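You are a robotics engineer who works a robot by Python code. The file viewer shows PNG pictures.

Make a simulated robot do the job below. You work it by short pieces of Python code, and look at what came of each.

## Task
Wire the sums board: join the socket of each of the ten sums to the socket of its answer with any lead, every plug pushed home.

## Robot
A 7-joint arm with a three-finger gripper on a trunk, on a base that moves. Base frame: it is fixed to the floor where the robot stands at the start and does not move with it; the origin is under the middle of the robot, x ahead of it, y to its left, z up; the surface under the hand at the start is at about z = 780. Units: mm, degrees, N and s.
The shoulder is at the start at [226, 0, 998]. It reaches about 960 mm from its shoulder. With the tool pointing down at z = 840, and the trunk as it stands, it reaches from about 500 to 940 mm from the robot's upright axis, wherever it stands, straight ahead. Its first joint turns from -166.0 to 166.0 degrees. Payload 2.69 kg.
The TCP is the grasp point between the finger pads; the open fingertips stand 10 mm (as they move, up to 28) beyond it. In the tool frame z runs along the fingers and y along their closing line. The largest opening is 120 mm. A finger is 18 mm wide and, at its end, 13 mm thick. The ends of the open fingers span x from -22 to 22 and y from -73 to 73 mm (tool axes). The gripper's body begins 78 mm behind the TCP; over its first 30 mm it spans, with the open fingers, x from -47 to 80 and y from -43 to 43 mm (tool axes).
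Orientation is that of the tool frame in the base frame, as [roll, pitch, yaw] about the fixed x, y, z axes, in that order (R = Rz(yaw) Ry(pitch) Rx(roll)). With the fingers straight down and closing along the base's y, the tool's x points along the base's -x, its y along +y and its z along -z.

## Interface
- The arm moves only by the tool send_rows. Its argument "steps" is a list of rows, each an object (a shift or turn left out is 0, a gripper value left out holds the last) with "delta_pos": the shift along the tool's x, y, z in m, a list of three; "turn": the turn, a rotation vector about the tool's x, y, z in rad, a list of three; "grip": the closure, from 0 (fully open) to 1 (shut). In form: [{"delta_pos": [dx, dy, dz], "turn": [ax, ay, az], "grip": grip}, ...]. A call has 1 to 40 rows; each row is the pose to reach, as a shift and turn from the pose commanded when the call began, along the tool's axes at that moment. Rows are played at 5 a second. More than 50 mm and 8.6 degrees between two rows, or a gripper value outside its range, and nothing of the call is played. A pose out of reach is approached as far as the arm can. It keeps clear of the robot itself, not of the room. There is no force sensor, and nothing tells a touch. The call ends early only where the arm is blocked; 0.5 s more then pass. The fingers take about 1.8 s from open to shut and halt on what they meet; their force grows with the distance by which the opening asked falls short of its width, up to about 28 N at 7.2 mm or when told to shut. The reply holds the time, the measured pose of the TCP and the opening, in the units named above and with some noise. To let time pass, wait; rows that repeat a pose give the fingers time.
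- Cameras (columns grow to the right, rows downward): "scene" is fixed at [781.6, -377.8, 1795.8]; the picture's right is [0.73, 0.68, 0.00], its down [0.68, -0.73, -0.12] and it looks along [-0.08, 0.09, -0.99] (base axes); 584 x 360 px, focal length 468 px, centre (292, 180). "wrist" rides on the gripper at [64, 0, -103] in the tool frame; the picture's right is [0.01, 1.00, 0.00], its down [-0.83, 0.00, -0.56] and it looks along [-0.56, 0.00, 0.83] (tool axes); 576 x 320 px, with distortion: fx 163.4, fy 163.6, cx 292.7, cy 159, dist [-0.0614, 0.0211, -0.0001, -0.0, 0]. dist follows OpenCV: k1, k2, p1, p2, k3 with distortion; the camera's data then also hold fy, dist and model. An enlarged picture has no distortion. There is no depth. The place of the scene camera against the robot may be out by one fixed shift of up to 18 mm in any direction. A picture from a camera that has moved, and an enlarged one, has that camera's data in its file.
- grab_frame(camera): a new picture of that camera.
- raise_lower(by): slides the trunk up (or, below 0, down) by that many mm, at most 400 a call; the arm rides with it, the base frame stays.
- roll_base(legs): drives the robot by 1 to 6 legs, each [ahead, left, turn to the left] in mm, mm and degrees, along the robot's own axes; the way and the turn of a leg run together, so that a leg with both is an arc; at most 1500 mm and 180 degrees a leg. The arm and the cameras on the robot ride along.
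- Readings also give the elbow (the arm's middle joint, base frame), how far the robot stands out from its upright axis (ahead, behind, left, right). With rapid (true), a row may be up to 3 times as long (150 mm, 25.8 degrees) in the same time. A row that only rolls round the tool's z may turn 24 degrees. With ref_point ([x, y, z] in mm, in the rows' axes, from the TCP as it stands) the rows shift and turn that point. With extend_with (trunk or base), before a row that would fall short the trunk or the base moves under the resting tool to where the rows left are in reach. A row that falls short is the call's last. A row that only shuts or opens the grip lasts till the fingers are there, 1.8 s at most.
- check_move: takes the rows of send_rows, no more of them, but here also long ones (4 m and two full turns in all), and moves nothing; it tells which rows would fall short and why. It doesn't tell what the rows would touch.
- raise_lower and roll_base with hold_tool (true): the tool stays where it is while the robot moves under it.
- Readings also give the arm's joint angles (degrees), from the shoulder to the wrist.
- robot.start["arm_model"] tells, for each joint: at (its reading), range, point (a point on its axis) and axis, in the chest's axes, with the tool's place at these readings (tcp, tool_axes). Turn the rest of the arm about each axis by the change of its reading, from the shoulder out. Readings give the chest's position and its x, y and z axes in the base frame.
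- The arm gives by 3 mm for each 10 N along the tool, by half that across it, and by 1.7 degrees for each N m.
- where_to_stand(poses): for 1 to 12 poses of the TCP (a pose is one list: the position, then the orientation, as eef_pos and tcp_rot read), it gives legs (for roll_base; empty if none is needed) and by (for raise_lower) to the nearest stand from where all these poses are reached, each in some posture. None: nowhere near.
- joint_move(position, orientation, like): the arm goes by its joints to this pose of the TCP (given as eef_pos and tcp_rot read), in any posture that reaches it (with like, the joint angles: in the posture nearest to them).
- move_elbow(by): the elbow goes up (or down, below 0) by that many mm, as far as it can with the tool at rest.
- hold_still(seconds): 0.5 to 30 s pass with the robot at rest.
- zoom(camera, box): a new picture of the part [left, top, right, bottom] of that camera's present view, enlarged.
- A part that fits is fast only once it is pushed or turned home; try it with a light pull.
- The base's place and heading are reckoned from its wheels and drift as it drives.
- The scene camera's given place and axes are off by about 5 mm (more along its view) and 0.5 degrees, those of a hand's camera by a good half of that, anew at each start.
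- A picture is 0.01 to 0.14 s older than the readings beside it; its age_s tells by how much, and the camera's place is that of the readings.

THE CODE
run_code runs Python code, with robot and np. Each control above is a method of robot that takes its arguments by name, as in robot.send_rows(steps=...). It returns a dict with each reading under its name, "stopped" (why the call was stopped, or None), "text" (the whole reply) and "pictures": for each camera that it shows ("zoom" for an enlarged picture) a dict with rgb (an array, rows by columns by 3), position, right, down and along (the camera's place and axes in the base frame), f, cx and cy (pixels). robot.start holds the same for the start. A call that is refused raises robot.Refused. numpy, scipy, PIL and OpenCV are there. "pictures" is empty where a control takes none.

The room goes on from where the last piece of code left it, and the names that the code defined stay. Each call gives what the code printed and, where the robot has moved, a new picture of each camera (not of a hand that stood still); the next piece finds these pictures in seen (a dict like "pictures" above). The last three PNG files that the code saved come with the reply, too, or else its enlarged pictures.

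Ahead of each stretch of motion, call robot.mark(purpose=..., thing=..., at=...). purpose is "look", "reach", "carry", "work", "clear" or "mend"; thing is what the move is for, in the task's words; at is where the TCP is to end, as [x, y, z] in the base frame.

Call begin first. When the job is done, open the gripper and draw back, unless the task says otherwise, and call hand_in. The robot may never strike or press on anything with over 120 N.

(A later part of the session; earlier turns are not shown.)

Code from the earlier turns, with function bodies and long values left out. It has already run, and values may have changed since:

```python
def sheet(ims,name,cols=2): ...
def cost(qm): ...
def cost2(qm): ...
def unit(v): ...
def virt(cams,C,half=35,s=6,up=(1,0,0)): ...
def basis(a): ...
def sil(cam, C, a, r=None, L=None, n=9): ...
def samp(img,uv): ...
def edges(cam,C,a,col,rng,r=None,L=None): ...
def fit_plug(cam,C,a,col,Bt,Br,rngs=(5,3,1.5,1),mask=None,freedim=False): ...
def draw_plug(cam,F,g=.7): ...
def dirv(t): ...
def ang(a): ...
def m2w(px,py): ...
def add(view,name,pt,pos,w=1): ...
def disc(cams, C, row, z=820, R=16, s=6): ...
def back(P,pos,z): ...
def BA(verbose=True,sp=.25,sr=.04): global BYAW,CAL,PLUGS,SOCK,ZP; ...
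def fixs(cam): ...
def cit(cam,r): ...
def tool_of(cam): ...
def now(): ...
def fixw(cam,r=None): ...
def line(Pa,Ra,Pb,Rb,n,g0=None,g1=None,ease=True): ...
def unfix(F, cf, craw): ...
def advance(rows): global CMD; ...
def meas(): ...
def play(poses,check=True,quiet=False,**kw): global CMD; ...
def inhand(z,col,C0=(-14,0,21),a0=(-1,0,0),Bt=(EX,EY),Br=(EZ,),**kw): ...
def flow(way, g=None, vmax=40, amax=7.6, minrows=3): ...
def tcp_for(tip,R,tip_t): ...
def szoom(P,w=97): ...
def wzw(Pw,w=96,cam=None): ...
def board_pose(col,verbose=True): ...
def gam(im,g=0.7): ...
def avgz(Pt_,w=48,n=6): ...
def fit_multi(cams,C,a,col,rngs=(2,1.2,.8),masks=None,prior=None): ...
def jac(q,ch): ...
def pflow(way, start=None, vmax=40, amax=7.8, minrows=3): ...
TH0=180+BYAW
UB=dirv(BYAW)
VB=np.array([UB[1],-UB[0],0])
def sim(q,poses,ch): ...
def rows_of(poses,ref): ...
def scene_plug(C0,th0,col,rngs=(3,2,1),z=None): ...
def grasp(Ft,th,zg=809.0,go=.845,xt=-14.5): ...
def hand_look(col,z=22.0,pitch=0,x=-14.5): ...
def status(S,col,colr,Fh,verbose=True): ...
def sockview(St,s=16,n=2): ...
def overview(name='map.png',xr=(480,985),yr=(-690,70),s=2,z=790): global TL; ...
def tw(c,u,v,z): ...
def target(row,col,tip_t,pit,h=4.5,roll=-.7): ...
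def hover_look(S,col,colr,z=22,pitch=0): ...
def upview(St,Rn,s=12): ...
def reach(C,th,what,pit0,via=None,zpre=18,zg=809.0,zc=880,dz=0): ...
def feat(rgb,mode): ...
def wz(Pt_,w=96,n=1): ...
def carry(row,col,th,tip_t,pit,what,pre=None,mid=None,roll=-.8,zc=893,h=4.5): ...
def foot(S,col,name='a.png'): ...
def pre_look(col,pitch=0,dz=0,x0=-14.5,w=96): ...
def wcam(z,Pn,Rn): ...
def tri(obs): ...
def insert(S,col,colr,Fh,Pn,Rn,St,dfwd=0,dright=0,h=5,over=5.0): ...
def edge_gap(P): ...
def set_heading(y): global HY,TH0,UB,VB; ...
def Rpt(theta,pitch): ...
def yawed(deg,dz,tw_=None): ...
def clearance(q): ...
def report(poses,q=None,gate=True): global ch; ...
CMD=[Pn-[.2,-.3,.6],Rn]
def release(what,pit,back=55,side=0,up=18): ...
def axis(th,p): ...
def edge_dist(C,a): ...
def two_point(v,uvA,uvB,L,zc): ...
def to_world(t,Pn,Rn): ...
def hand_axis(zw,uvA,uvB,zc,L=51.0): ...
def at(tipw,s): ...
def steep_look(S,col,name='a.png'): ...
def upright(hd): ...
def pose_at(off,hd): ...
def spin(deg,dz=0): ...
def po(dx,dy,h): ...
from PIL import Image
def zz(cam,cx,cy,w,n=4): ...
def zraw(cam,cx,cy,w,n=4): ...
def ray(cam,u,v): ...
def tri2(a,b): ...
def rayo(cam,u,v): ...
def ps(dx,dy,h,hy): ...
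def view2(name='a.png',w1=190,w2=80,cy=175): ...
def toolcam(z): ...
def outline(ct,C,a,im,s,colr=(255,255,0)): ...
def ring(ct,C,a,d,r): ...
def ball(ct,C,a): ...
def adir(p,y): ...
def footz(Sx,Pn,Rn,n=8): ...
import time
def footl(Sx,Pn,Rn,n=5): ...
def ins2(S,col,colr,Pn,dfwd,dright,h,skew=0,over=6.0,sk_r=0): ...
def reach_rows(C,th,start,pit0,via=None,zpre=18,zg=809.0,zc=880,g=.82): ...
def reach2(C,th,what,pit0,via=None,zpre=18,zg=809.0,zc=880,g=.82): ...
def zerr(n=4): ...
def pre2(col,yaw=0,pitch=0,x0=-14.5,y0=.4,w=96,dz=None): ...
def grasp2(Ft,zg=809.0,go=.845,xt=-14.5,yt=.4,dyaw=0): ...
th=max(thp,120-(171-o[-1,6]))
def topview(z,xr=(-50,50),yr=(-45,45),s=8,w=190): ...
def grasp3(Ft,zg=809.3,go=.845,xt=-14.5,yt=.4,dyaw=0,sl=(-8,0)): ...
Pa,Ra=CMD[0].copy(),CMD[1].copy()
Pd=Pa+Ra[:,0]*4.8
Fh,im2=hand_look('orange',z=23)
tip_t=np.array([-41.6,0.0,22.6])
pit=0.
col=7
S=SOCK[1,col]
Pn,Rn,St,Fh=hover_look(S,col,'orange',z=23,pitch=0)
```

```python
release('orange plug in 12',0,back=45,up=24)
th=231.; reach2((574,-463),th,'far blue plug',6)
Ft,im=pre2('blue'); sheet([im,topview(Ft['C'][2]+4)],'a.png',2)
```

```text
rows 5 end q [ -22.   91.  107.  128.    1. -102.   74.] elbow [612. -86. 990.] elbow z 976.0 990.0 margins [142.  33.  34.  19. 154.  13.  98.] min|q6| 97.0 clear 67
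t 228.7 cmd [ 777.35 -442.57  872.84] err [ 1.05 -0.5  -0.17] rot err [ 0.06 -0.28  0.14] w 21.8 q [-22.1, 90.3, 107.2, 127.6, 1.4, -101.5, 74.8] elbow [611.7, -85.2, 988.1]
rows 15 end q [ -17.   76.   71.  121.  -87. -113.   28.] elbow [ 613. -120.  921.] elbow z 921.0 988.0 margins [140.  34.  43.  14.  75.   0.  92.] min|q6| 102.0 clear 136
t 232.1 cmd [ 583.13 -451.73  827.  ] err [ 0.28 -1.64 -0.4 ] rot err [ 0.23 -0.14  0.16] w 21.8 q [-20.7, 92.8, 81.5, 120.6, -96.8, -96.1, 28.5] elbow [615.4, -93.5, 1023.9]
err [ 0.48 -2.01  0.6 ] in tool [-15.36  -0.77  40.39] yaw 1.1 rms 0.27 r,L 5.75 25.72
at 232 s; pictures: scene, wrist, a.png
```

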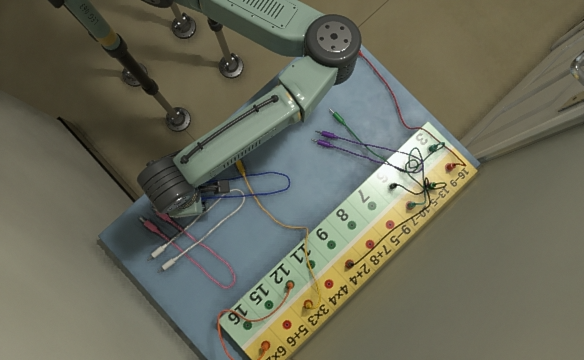

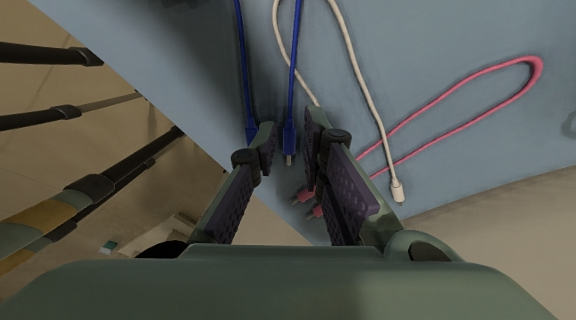

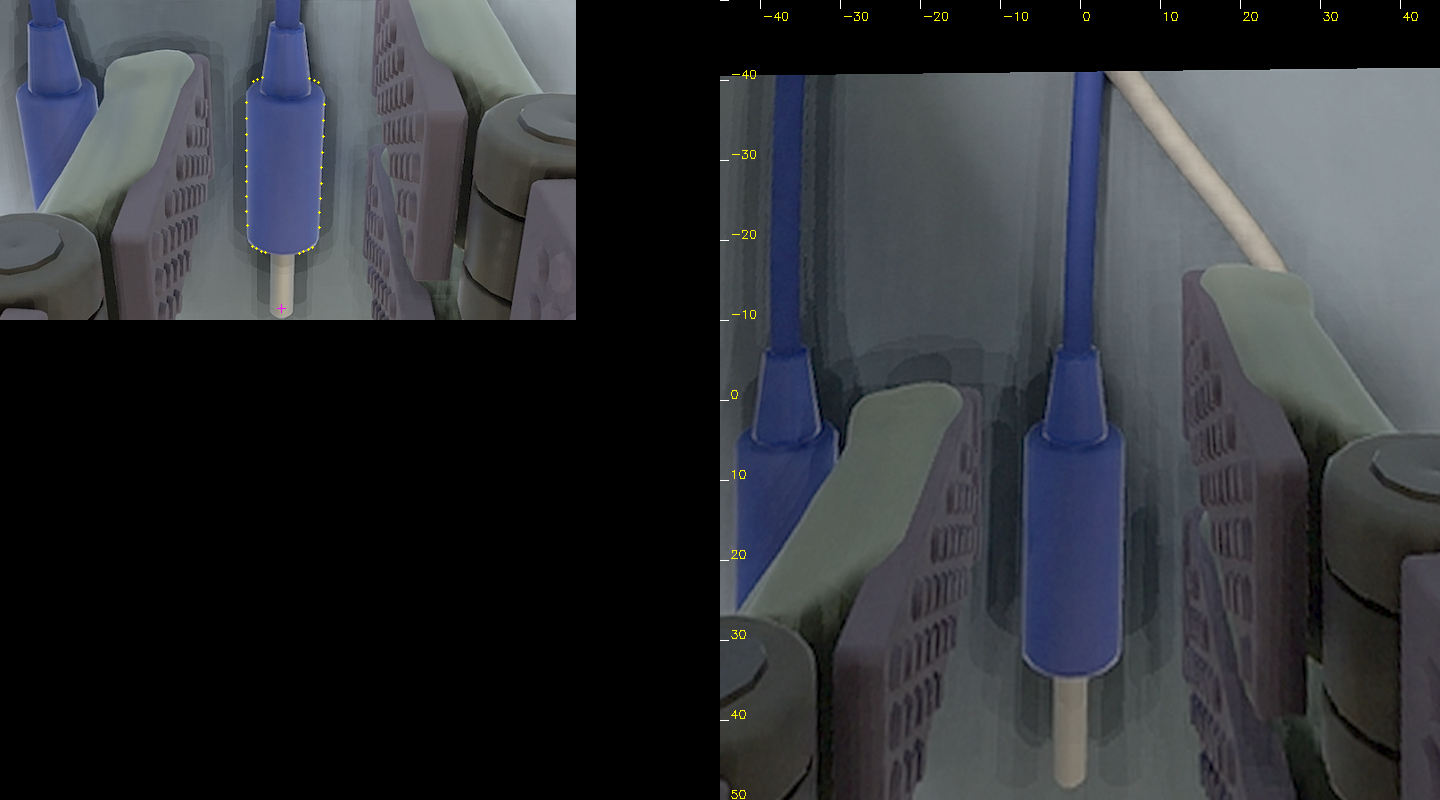

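```python
grasp2(Ft,809.8,xt=-14.8,yt=.6)
Fh,im2=hand_look('blue',z=22.5); sheet([im2],'a.png')
```

```text
t 233.8 cmd [ 581.71 -451.31  809.8 ] err [ 0.77 -2.08  0.36] rot err [ 0.3  -0.03  0.11] w 12.0 q [-21.0, 92.7, 83.4, 121.2, -95.7, -94.5, 28.4] elbow [615.1, -91.8, 1016.1]
in hand [-14.08   0.28  22.5 ] [-1.   -0.01  0.  ] rms 0.39 r,L 5.66 25.4
at 234 s; pictures: scene, wrist, a.png
```

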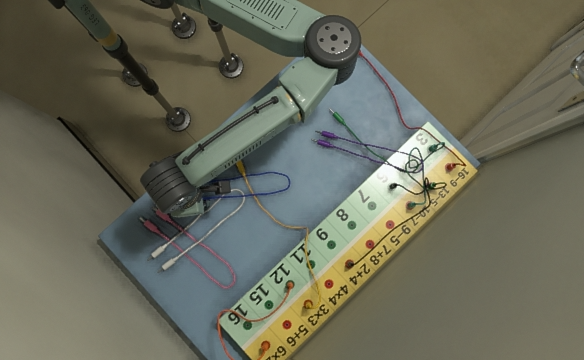

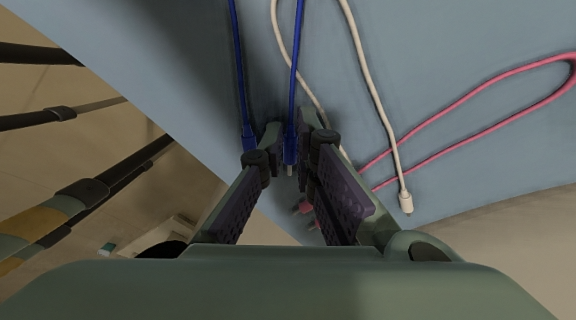

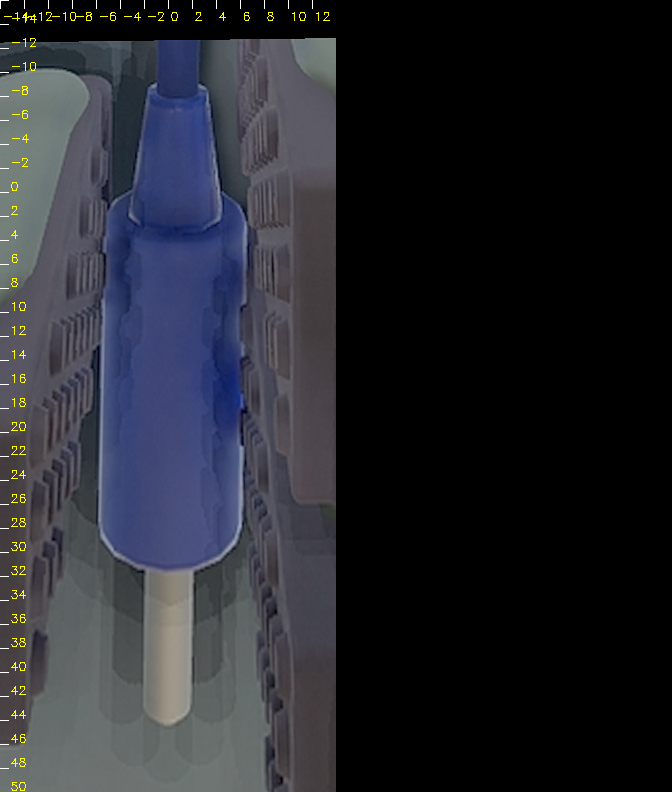

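```python
def carry2(row,col,th,tip_t,pit,what,mids,pre=None,roll=-.8,h=4.5,app=(-20,0,12),go=True,h_app_pit=7):
    Pt,rv=target(row,col,tip_t,pit,h=h,roll=roll)
    Pa,Ra=CMD[0].copy(),CMD[1].copy(); d=th-TH0
    p1=Pa+[0,0,30]+(Pt-Pa)*[.03,.03,0] if pre is None else Pa+np.array(pre,float)
    way=[(p1,th-d*.04,89,1)]+[(np.array(m[:3],float),TH0+d*m[3],m[4],1) for m in mids]+[(Pt+UB*app[0]+VB*app[1]+[0,0,app[2]],TH0+d*.02,pit+h_app_pit,1,rv),(Pt,TH0,pit,1,rv)]
    out=pflow(way,(Pa,Ra,th,90,1),amax=8.2); o=report(out,gate=go)
    if go:
        robot.mark(purpose='carry',thing=what,at=(Pt-[0,0,20]).tolist()); play(out); time.sleep(.7)
    return out
tip_t=np.array([-42.3,0.0,22.5]); pit=0.; col=4; S=SOCK[0,col]
mids=[(705,-400,892,.45,60),(805,-322,895,.14,27)]
carry2(0,col,th,tip_t,pit,'blue plug to the socket of 7+8',mids,app=(-22,3,12))
Pn,Rn,St,Fh=hover_look(S,col,'blue',z=22.5,pitch=0)
```

```text
rows 16 end q [-48.  92. 112. 121.  16. -72.  68.] elbow [529.  56. 996.] elbow z 996.0 1076.0 margins [113.  21.  35.  14.  66.  17.  96.] min|q6| 72.0 clear 86
t 237.4 cmd [ 889.23 -272.06  867.37] err [-0.09 -0.63 -0.34] rot err [-0.12 -0.18  0.21] w 12.0 q [-47.9, 92.6, 112.2, 121.1, 16.5, -72.5, 67.8] elbow [531.4, 56.0, 995.3]
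discs [(0, 4), (0, 6), (0, 8), (1, 4), (1, 6)] res [0.01 0.02 0.02 0.02 0.03] tcp-cmd [0.44 0.56 0.38] sd [0.14 0.1  0.15] rot-cmd [-0.13 -0.19  0.21]
socket in tool [-47.27   0.5   21.92]
in hand [-14.18   0.44  22.5 ] [-1.  0.  0.] rms 0.44 r,L 5.53 25.64
at 237 s; pictures: scene, wrist, a.png
```

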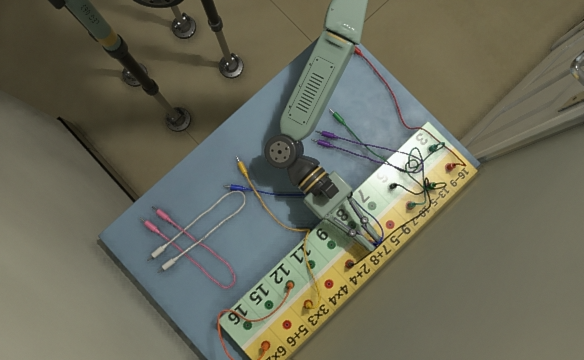

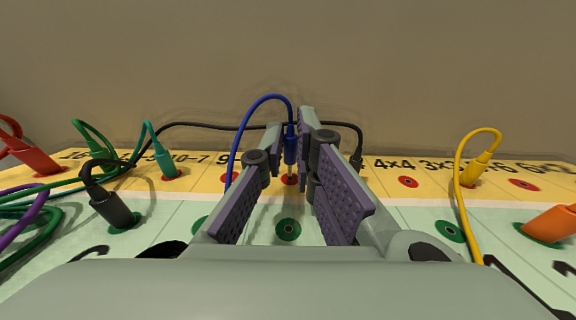

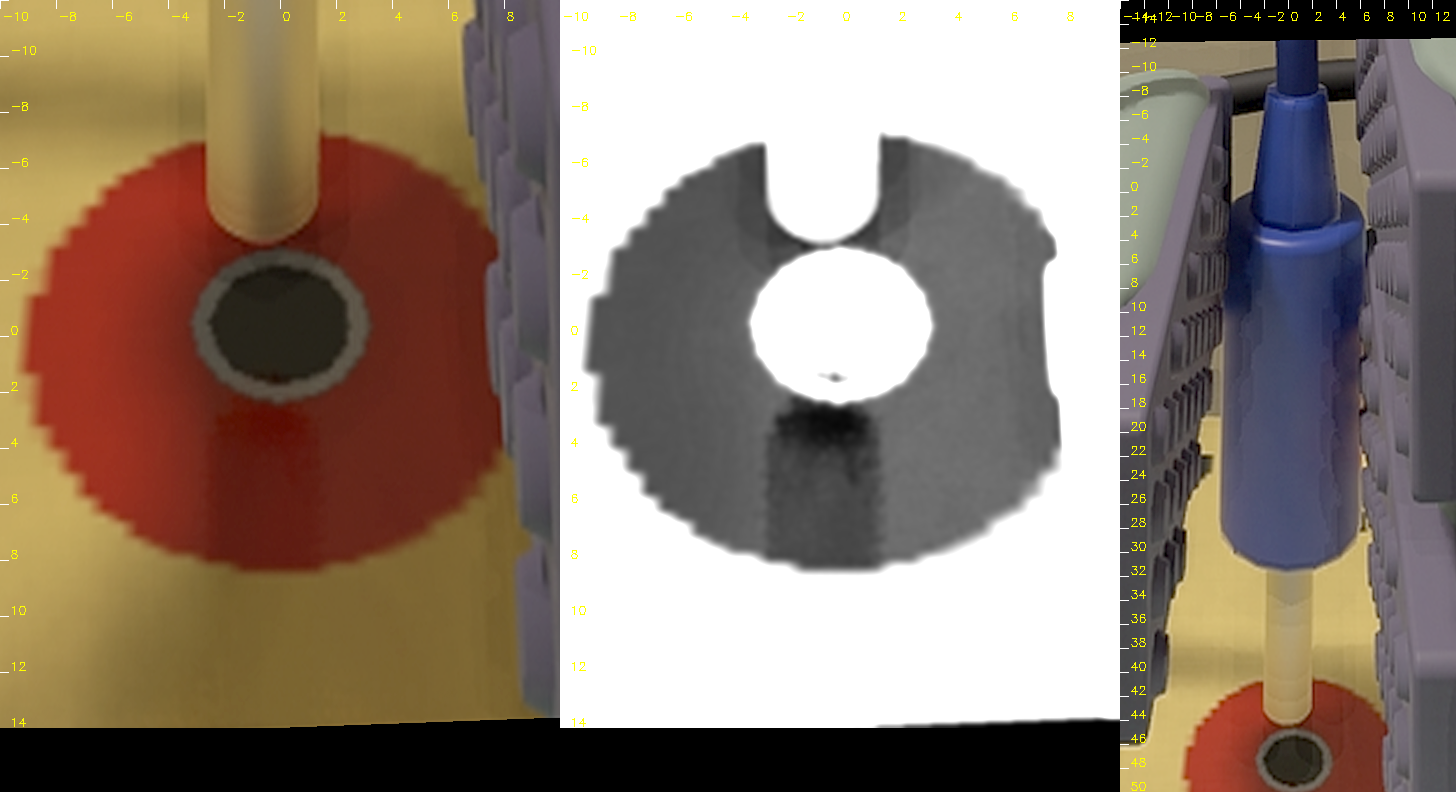

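```python
print(ins2(S,col,'blue',Pn,-.4,.65,3.8,skew=0))
```

```text
entry lag 1.23 socket in tool [-38.64  -0.08  22.42]
press lag 4.72 socket in tool [-27.37  -0.14  22.27]
pull lag -0.87 socket in tool [-27.59  -0.03  22.53] t 241.1 elbow [536.0, 51.5, 986.7]
True
at 241 s; pictures: scene, wrist, a.png
```

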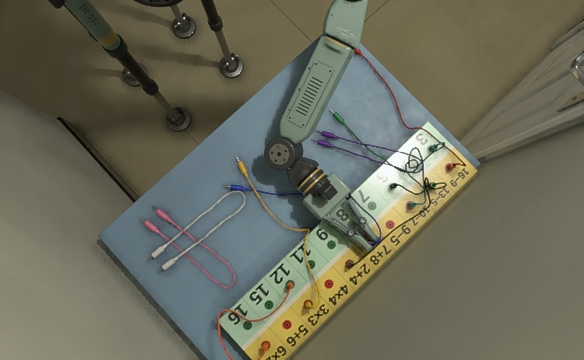

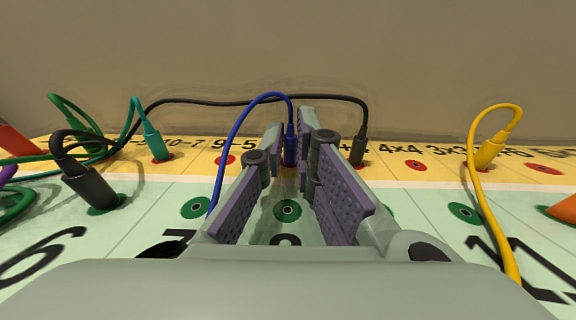

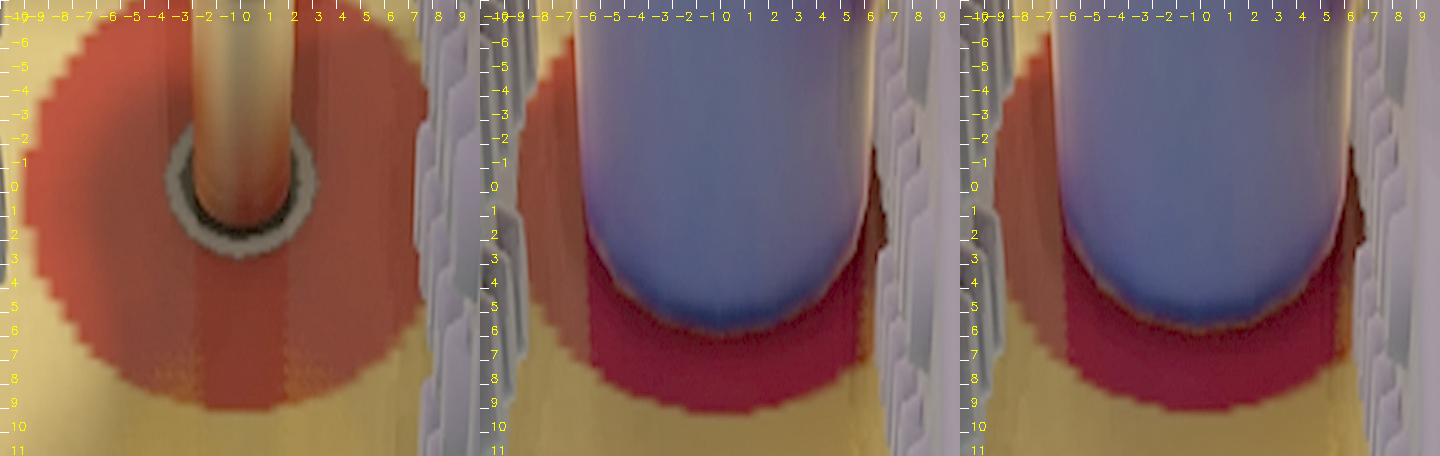

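```python
overview()
```

```text
at 241 s; pictures: map.png
```

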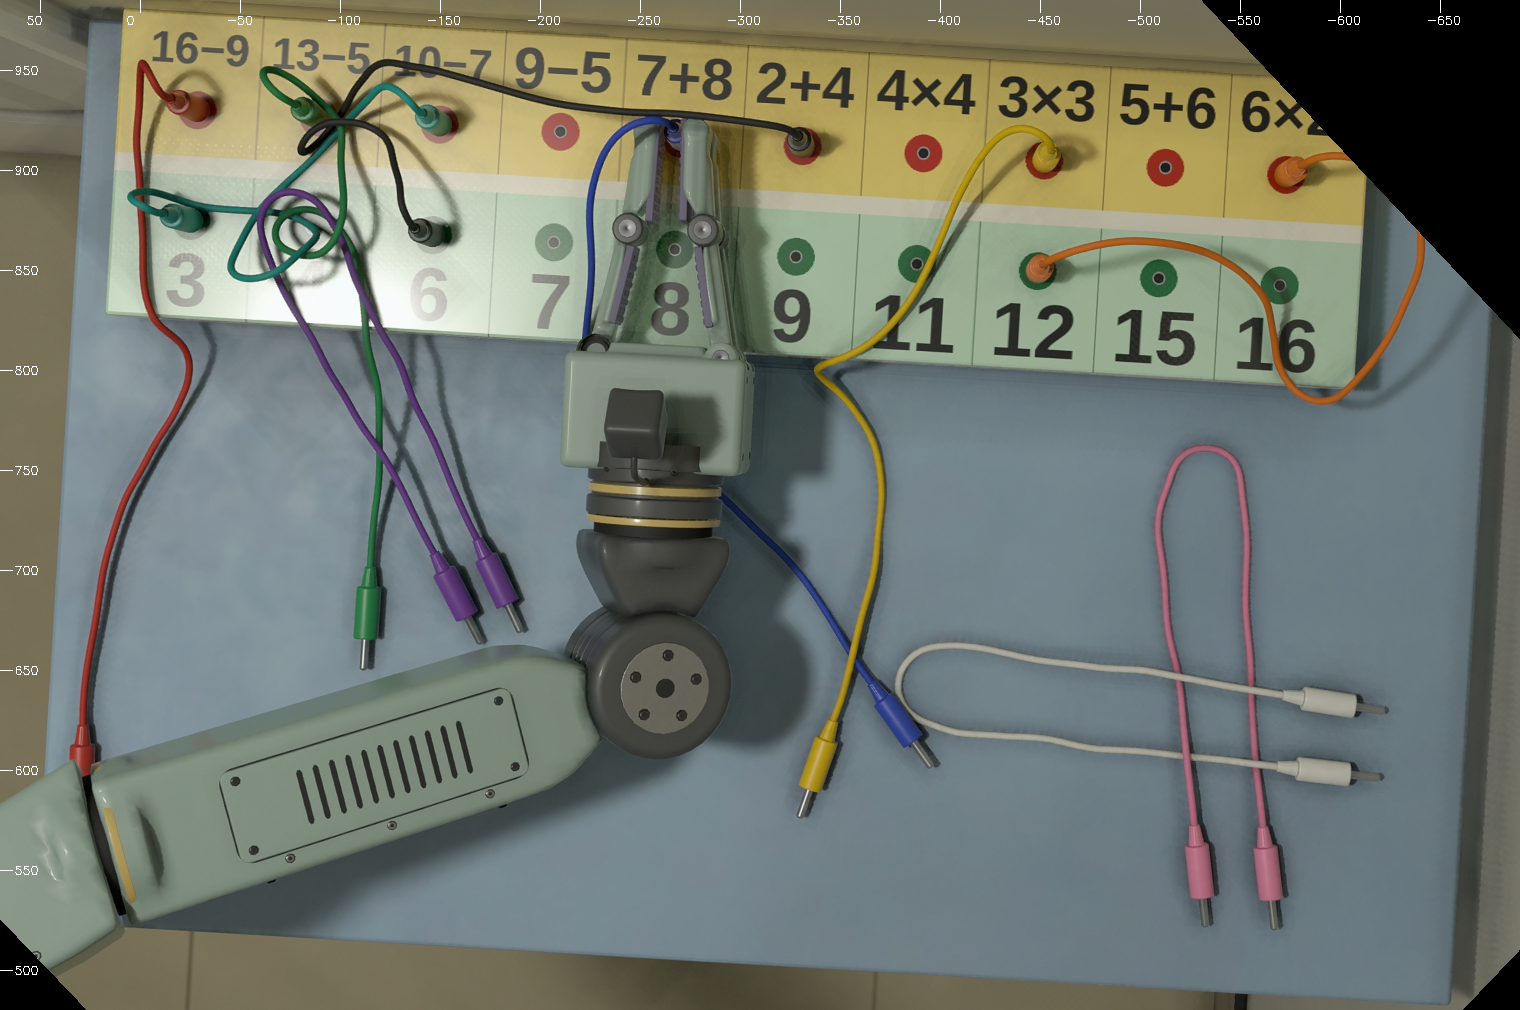

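```python
F,im0=scene_plug((603.7,-339.2),163,'yellow'); C=F['C']; thp=ang(F['a'])%360; th=thp+8
release('blue plug in 7+8',0)
reach2(C,th,'second yellow plug',6)
Ft,im=pre2('yellow',yaw=8); sheet([np.vstack([np.pad(im0,((0,0),(0,176),(0,0))),im]),topview(Ft['C'][2]+1)],'a.png',2)
```

```text
scene fit [ 602.8  -338.91  787.71] 160.8 rms 0.25
rows 5 end q [-52.  96. 112. 132.   9. -76.  71.] elbow [ 513.   71. 1019.] elbow z 988.0 1019.0 margins [112.  28.  32.  15. 145.  39. 101.] min|q6| 73.0 clear 66
t 243.0 cmd [ 833.89 -269.42  866.69] err [-0.19 -0.08 -0.66] rot err [ 0.12 -0.3  -0.05] w 21.5 q [-51.7, 95.2, 111.6, 131.9, 9.5, -76.5, 71.5] elbow [514.1, 70.4, 1019.7]
rows 13 end q [ -41.  109.   89.  126. -106.  -80.  108.] elbow [ 543.    9. 1113.] elbow z 1033.0 1142.0 margins [110.  11.  38.   9.  57.  34.  62.] min|q6| 70.0 clear 132
t 246.1 cmd [ 617.03 -341.71  827.  ] err [ 0.49 -1.47 -1.74] rot err [0.05 0.1  0.22] w 21.5 q [-40.8, 101.4, 84.7, 126.1, -102.4, -87.6, 105.4] elbow [557.4, 12.9, 1070.1]
err [ 0.2  -1.86 -1.77] in tool [-14.29  -0.37  38.02] yaw 8.2 rms 0.28 r,L 5.81 25.2
at 246 s; pictures: scene, wrist, a.png
```

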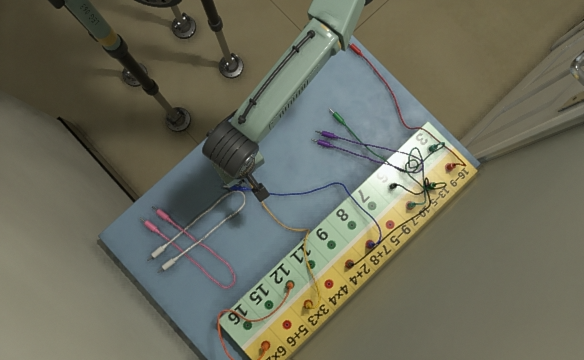

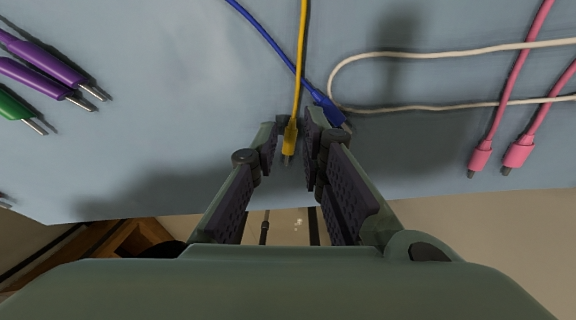

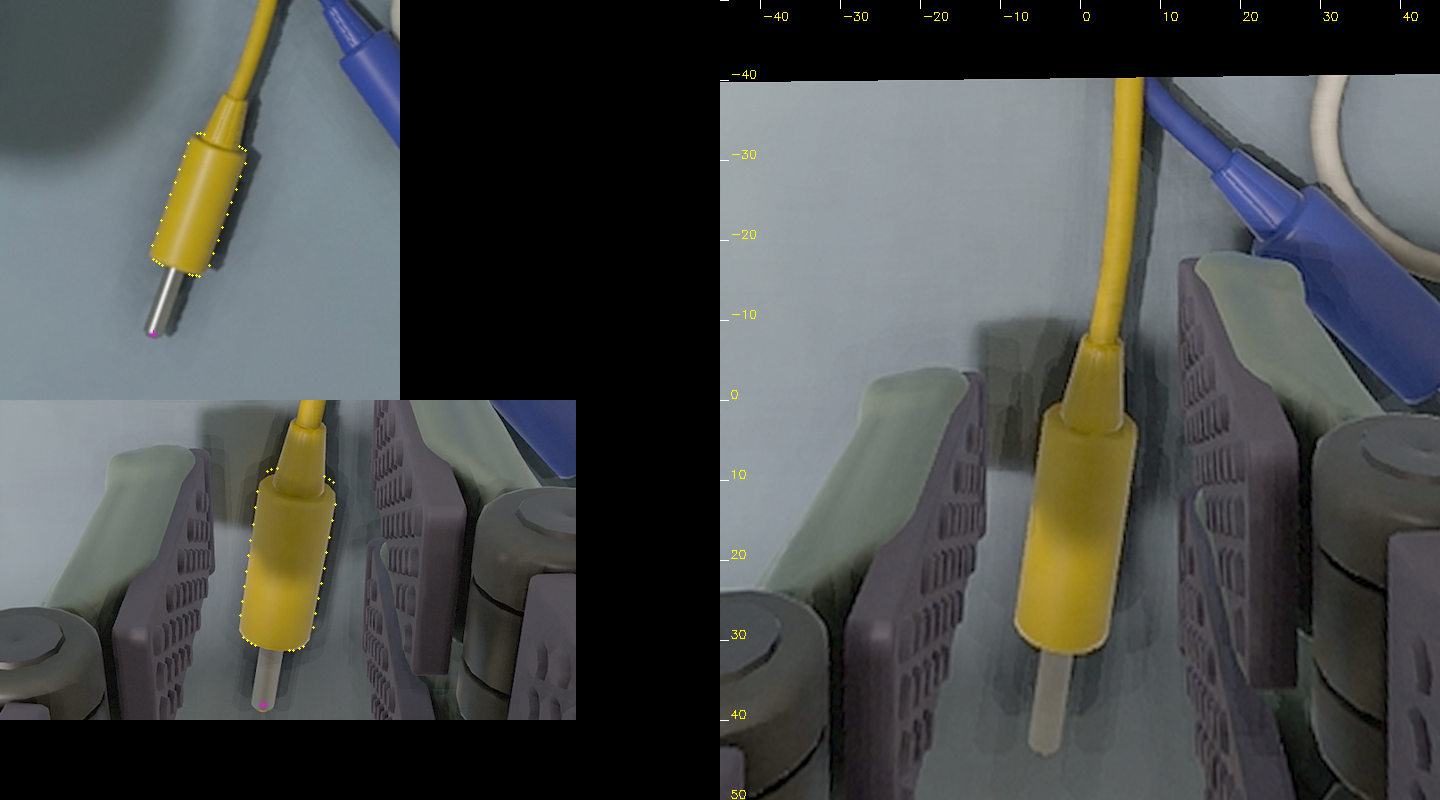

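```python
grasp3(Ft,810.3,go=.855,xt=-14.3,yt=-.2,sl=(-5,0))
Fh,im2=hand_look('yellow',z=22); sheet([im2],'a.png')
```

```text
t 248.1 cmd [ 617.07 -341.55  810.3 ] err [ 0.03 -0.87  0.42] rot err [0.08 0.11 0.33] w 11.9 q [-40.7, 100.0, 86.7, 126.5, -100.1, -86.8, 105.1] elbow [555.6, 13.9, 1059.5]
in hand [-14.53   0.35  22.  ] [-1.   -0.02  0.  ] rms 0.3 r,L 5.72 25.27
at 248 s; pictures: scene, wrist, a.png
```

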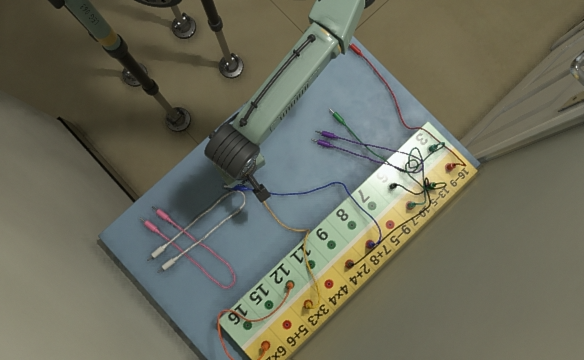

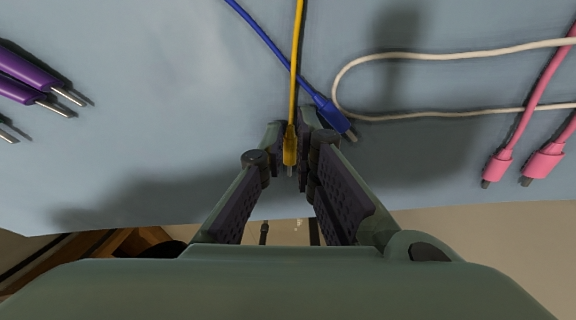

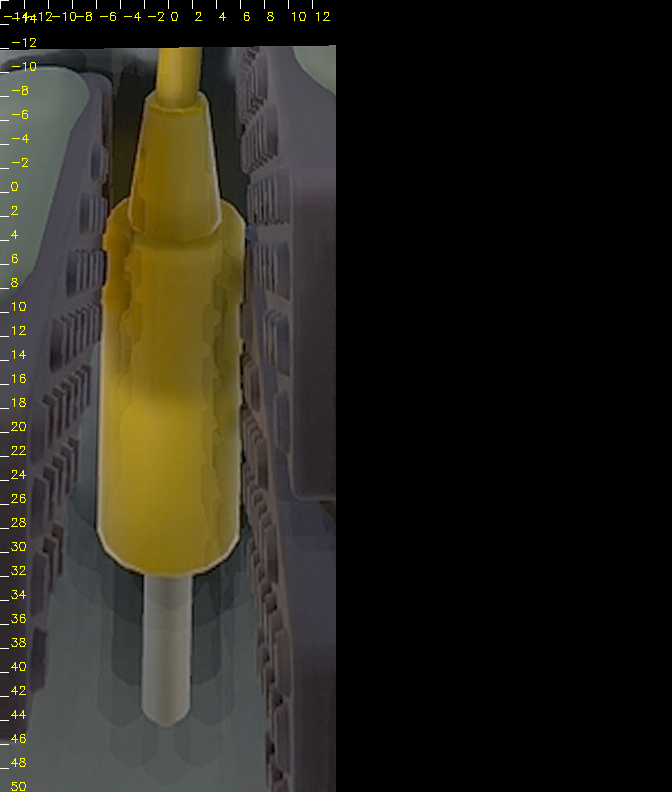

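```python
tip_t=np.array([-42.3,-0.2,22.8]); pit=0.; col=5; S=SOCK[1,col]
mids=[(700,-312,886,.5,58),(775,-308,893,.15,25)]
carry2(1,col,th,tip_t,pit,'yellow plug to the socket of 9',mids,app=(-14,-6,16),roll=-1.0)
Pn,Rn,St,Fh=hover_look(S,col,'yellow',z=22.8,pitch=0)
```

```text
rows 14 end q [-41.  93. 114. 128.  14. -86.  68.] elbow [ 559.   20. 1001.] elbow z 1001.0 1105.0 margins [113.  17.  33.   7.  62.  27.  66.] min|q6| 79.0 clear 86
t 251.3 cmd [ 831.86 -327.55  867.37] err [ 1.59 -0.52 -0.23] rot err [ 0.06 -0.04  0.18] w 11.9 q [-40.3, 93.4, 114.3, 128.2, 14.2, -86.5, 68.0] elbow [563.0, 17.9, 1004.3]
discs [(0, 3), (0, 9), (1, 3), (1, 5), (1, 8), (1, 9)] res [0.05 0.05 0.03 0.03 0.02 0.04] tcp-cmd [1.27 0.4  0.42] sd [0.11 0.13 0.13] rot-cmd [ 0.16 -0.04  0.18]
socket in tool [-47.24   0.39  21.52]
in hand [-14.85   0.2   22.8 ] [-1.   -0.01  0.  ] rms 0.34 r,L 5.85 25.57
at 251 s; pictures: scene, wrist, a.png
```

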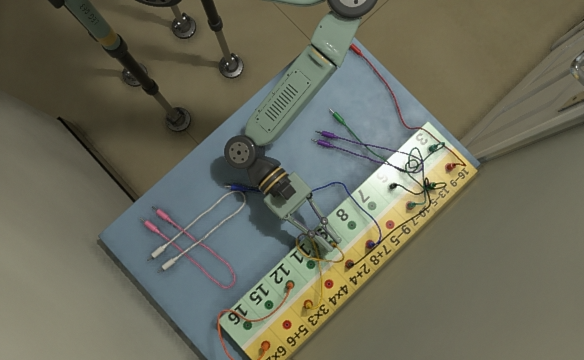

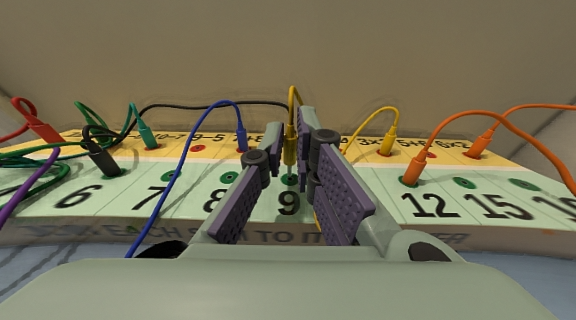

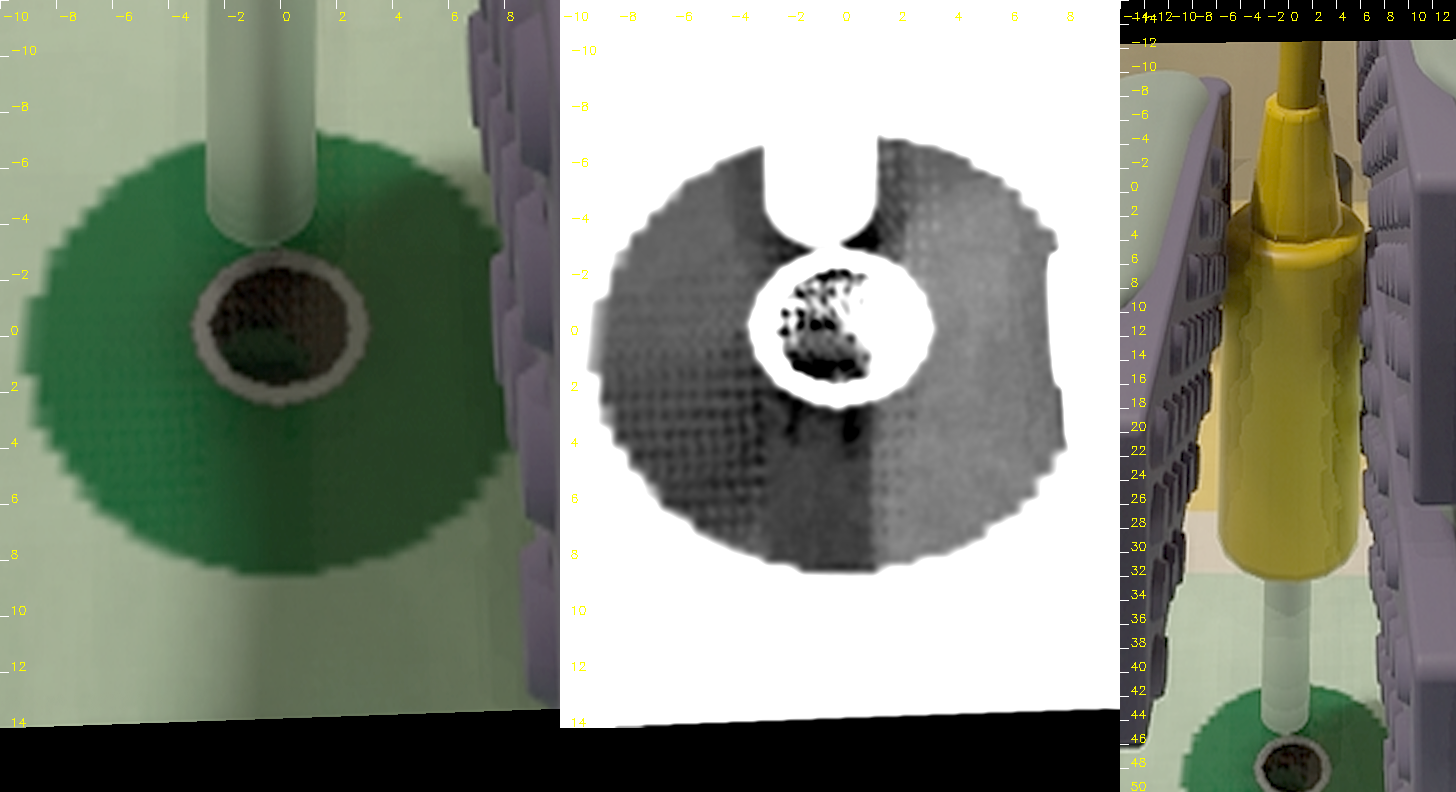

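```python
print(ins2(S,col,'yellow',Pn,-1.55,.7,2.7,skew=0))
c=szoom(S+[-10,-30,10],110); Image.fromarray(gam(c['rgb'])).resize((1168,720),Image.LANCZOS).save('c.png')
```

```text
entry lag 1.33 socket in tool [-39.91  -0.25  22.93]
press lag 4.57 socket in tool [-28.39  -0.09  23.08]
pull lag -1.07 socket in tool [-28.36   0.06  22.91] t 254.8 elbow [563.7, 14.6, 994.7]
True
at 255 s; pictures: scene, wrist, a.png, c.png
```

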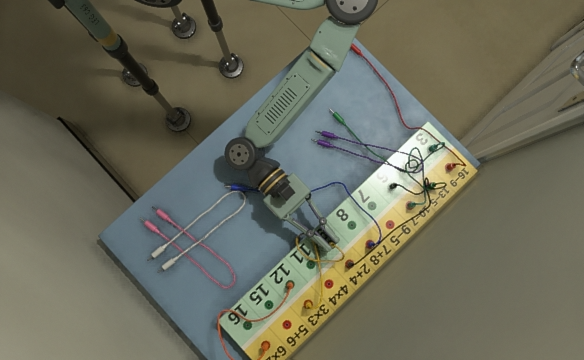

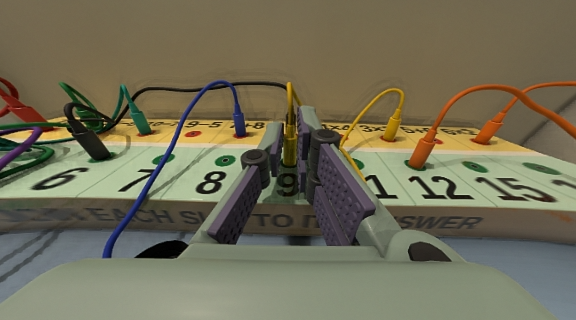

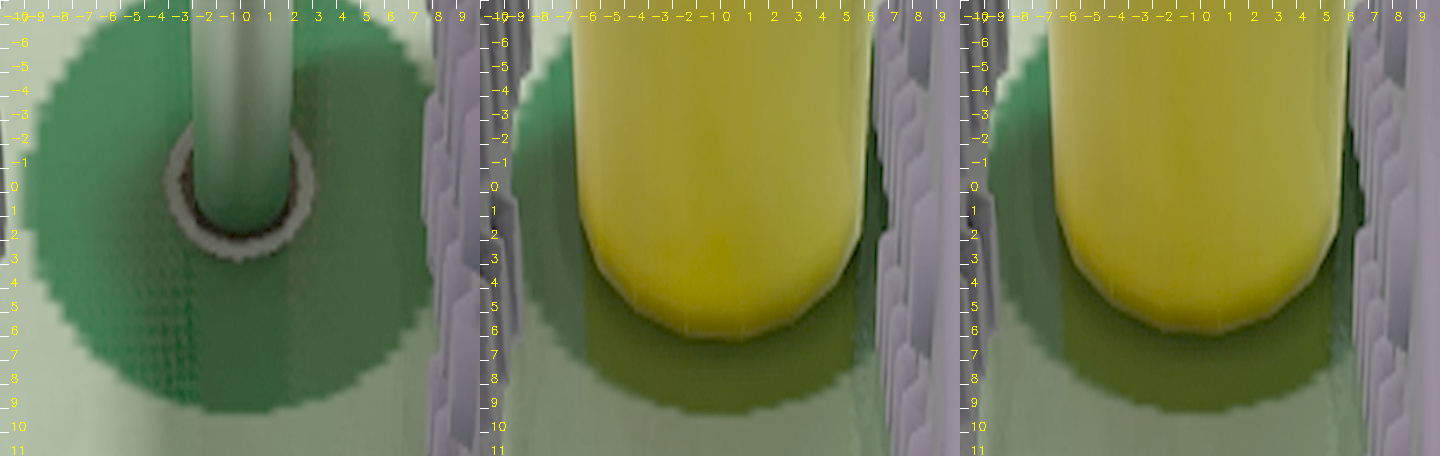

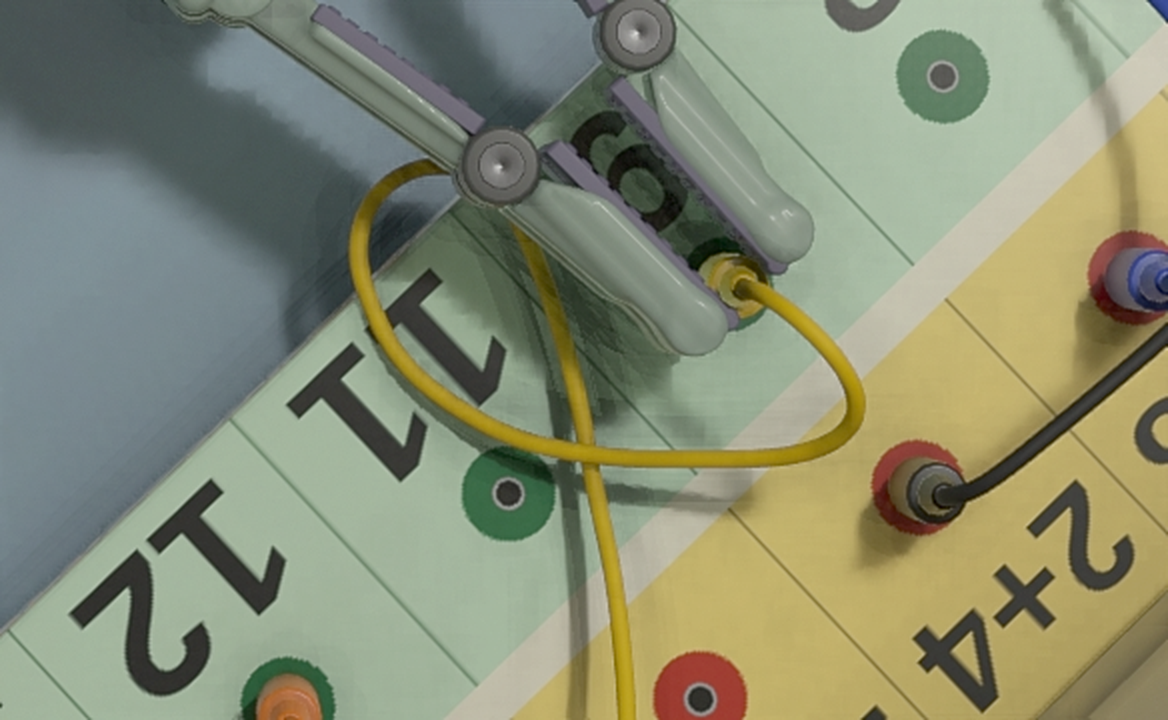

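```python
BLACKMODE='table'
F,im0=scene_plug((633.5,-594.5),264,'white'); C=F['C']; thp=ang(F['a'])%360; th=thp
assert np.linalg.norm(C[:2]-[633.5,-594.5])<3 and abs(th-264)<4
release('yellow plug in 9',0,back=45,up=24)
reach2(C,th,'far white plug',6)
Ft,im=pre2('white'); sheet([np.vstack([np.pad(im0,((0,0),(0,176),(0,0))),im]),topview(Ft['C'][2]+3)],'a.png',2)
```

```text
scene fit [ 633.58 -594.25  787.71] 261.1 rms 0.13
rows 5 end q [-43.  96. 111. 138.   6. -90.  71.] elbow [ 551.   29. 1019.] elbow z 995.0 1019.0 margins [121.  28.  30.   9. 148.  24. 101.] min|q6| 87.0 clear 67
t 256.6 cmd [ 785.35 -325.49  873.64] err [ 0.58 -0.72 -0.49] rot err [ 0.26  0.04 -0.05] w 21.4 q [-42.8, 95.6, 111.0, 137.7, 5.6, -90.2, 71.9] elbow [554.0, 31.5, 1016.5]
rows 17 end q [   3.   77.   68.   94.  -78. -113.    6.] elbow [ 616. -244.  930.] elbow z 930.0 1021.0 margins [121.  29.  40.   7.  85.   1.  97.] min|q6| 90.0 clear 137
t 260.3 cmd [ 635.82 -579.93  827.  ] err [ 1.19 -1.58 -1.22] rot err [0.05 0.16 0.19] w 21.4 q [-0.1, 91.2, 81.2, 93.7, -91.9, -98.7, 5.0] elbow [626.0, -222.3, 1004.6]
err [ 1.21 -1.58 -0.63] in tool [-15.27  -1.48  39.16] yaw 0.5 rms 0.15 r,L 5.99 25.5
at 260 s; pictures: scene, wrist, a.png
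```

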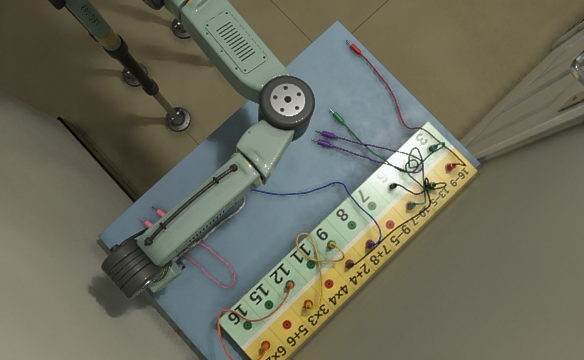

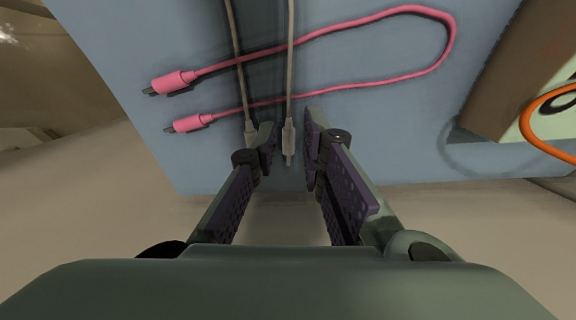

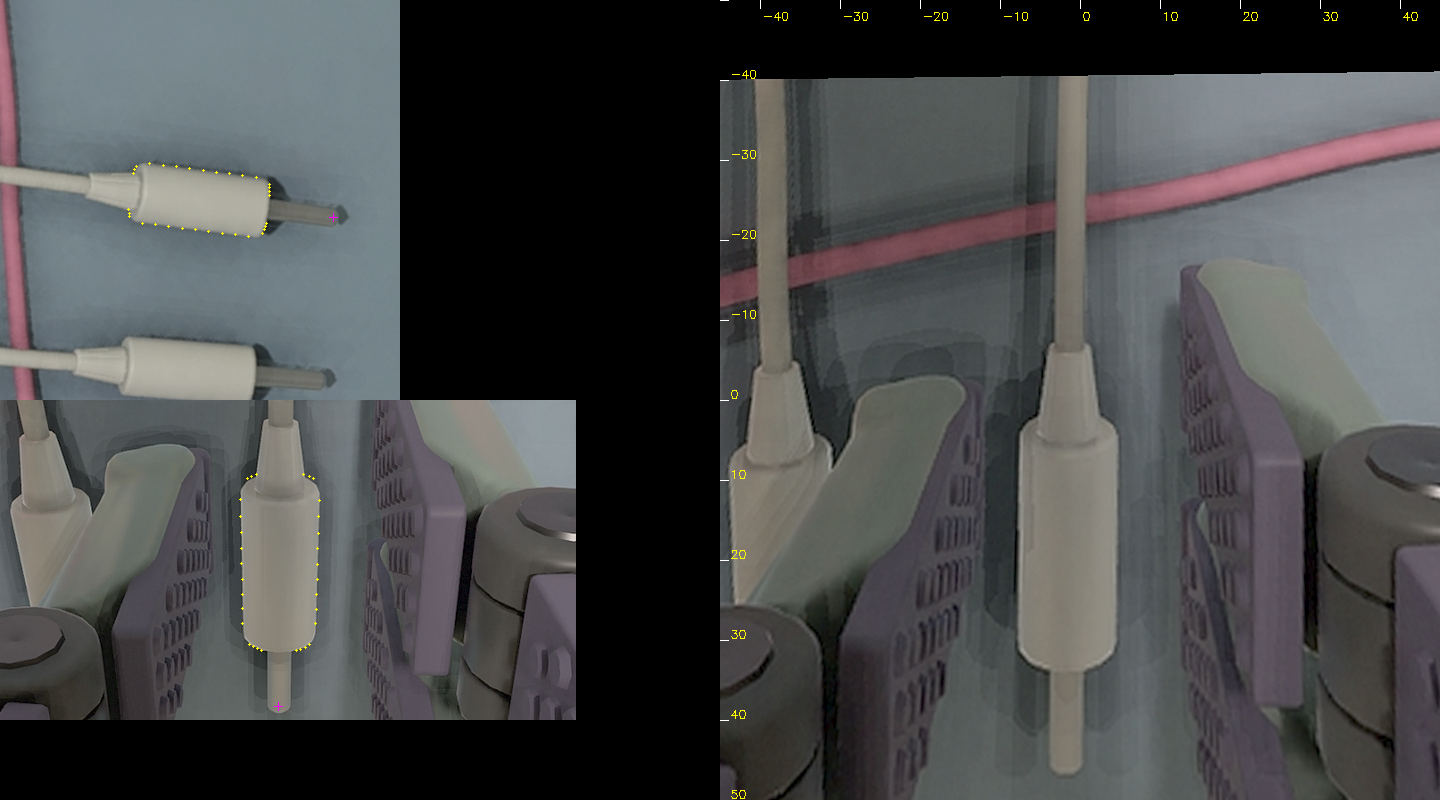

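```python
grasp2(Ft,809.6,xt=-14.6,yt=.4)
Fh,im2=hand_look('white',z=22); sheet([im2],'a.png')
```

```text
t 261.9 cmd [ 633.87 -580.3   809.6 ] err [ 1.   -1.29 -0.78] rot err [0.08 0.09 0.24] w 12.1 q [-0.3, 89.7, 82.2, 94.4, -90.4, -97.8, 4.7] elbow [624.2, -224.6, 992.5]
in hand [-15.47   0.25  22.  ] [-1.   -0.02  0.  ] rms 0.21 r,L 5.92 25.67
at 262 s; pictures: scene, wrist, a.png
```

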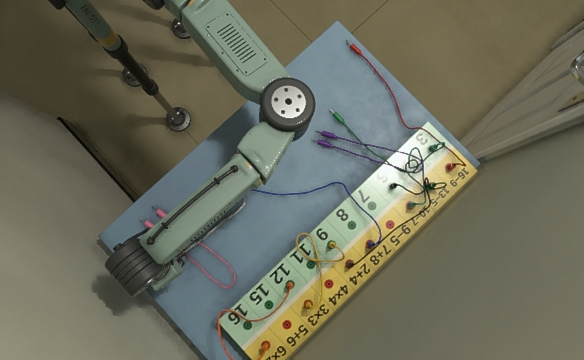

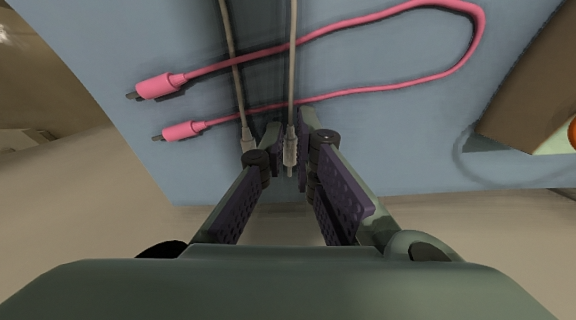

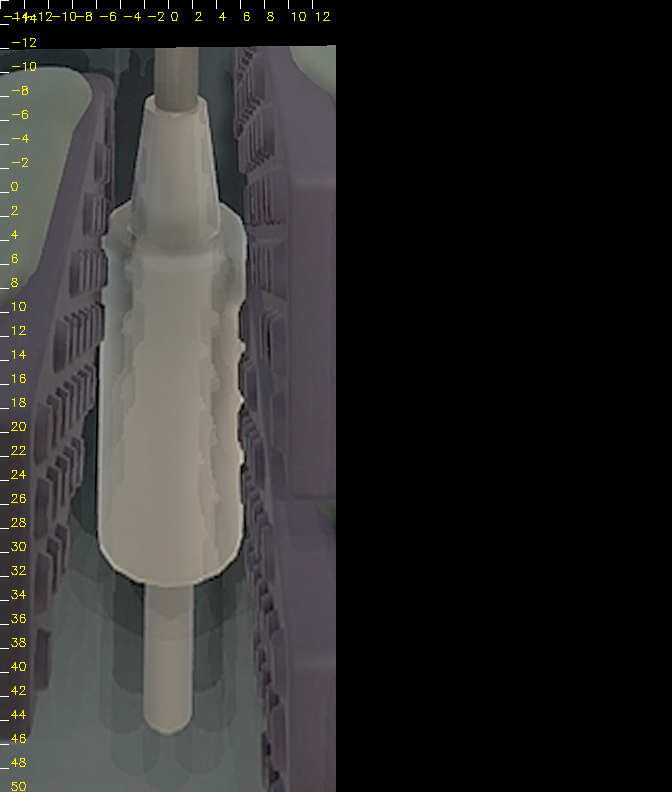

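```python
tip_t=np.array([-43.1,-0.2,21.6]); pit=0.; col=9; S=SOCK[1,col]
mids=[(690,-510,888,.55,66),(778,-535,900,.17,28)]
carry2(1,col,th,tip_t,pit,'white plug to the socket of 16',mids,app=(0,7,22),roll=-1.0,h=5.5,h_app_pit=4)
BLACKMODE='board'
Pn,Rn,St,Fh=hover_look(S,col,'white',z=21.6,pitch=0)
c=szoom(S+[-20,20,10],110); Image.fromarray(gam(c['rgb'])).resize((1168,720),Image.LANCZOS).save('c.png')
```

```text
rows 18 end q [  5. 106. 123. 105. -14. -97.  53.] elbow [ 614. -250. 1072.] elbow z 1006.0 1105.0 margins [151.  14.  24.  32.  72.  14. 115.] min|q6| 90.0 clear 88
t 266.1 cmd [ 819.13 -562.18  869.17] err [ 1.26 -0.76 -0.73] rot err [-0.06 -0.2   0.11] w 12.1 q [5.1, 105.7, 123.1, 104.6, -14.0, -97.3, 53.5] elbow [611.1, -248.6, 1070.3]
discs [(1, 6)] res [0.01] tcp-cmd [0.85 0.13 1.02] sd [0.47 0.59 0.44] rot-cmd [-0.03 -0.21  0.11]
socket in tool [-49.71  -0.11  20.57]
in hand [-14.71  -0.3   21.6 ] [-0.99 -0.11  0.  ] rms 0.37 r,L 6.35 29.5
at 266 s; pictures: scene, wrist, a.png, c.png
```

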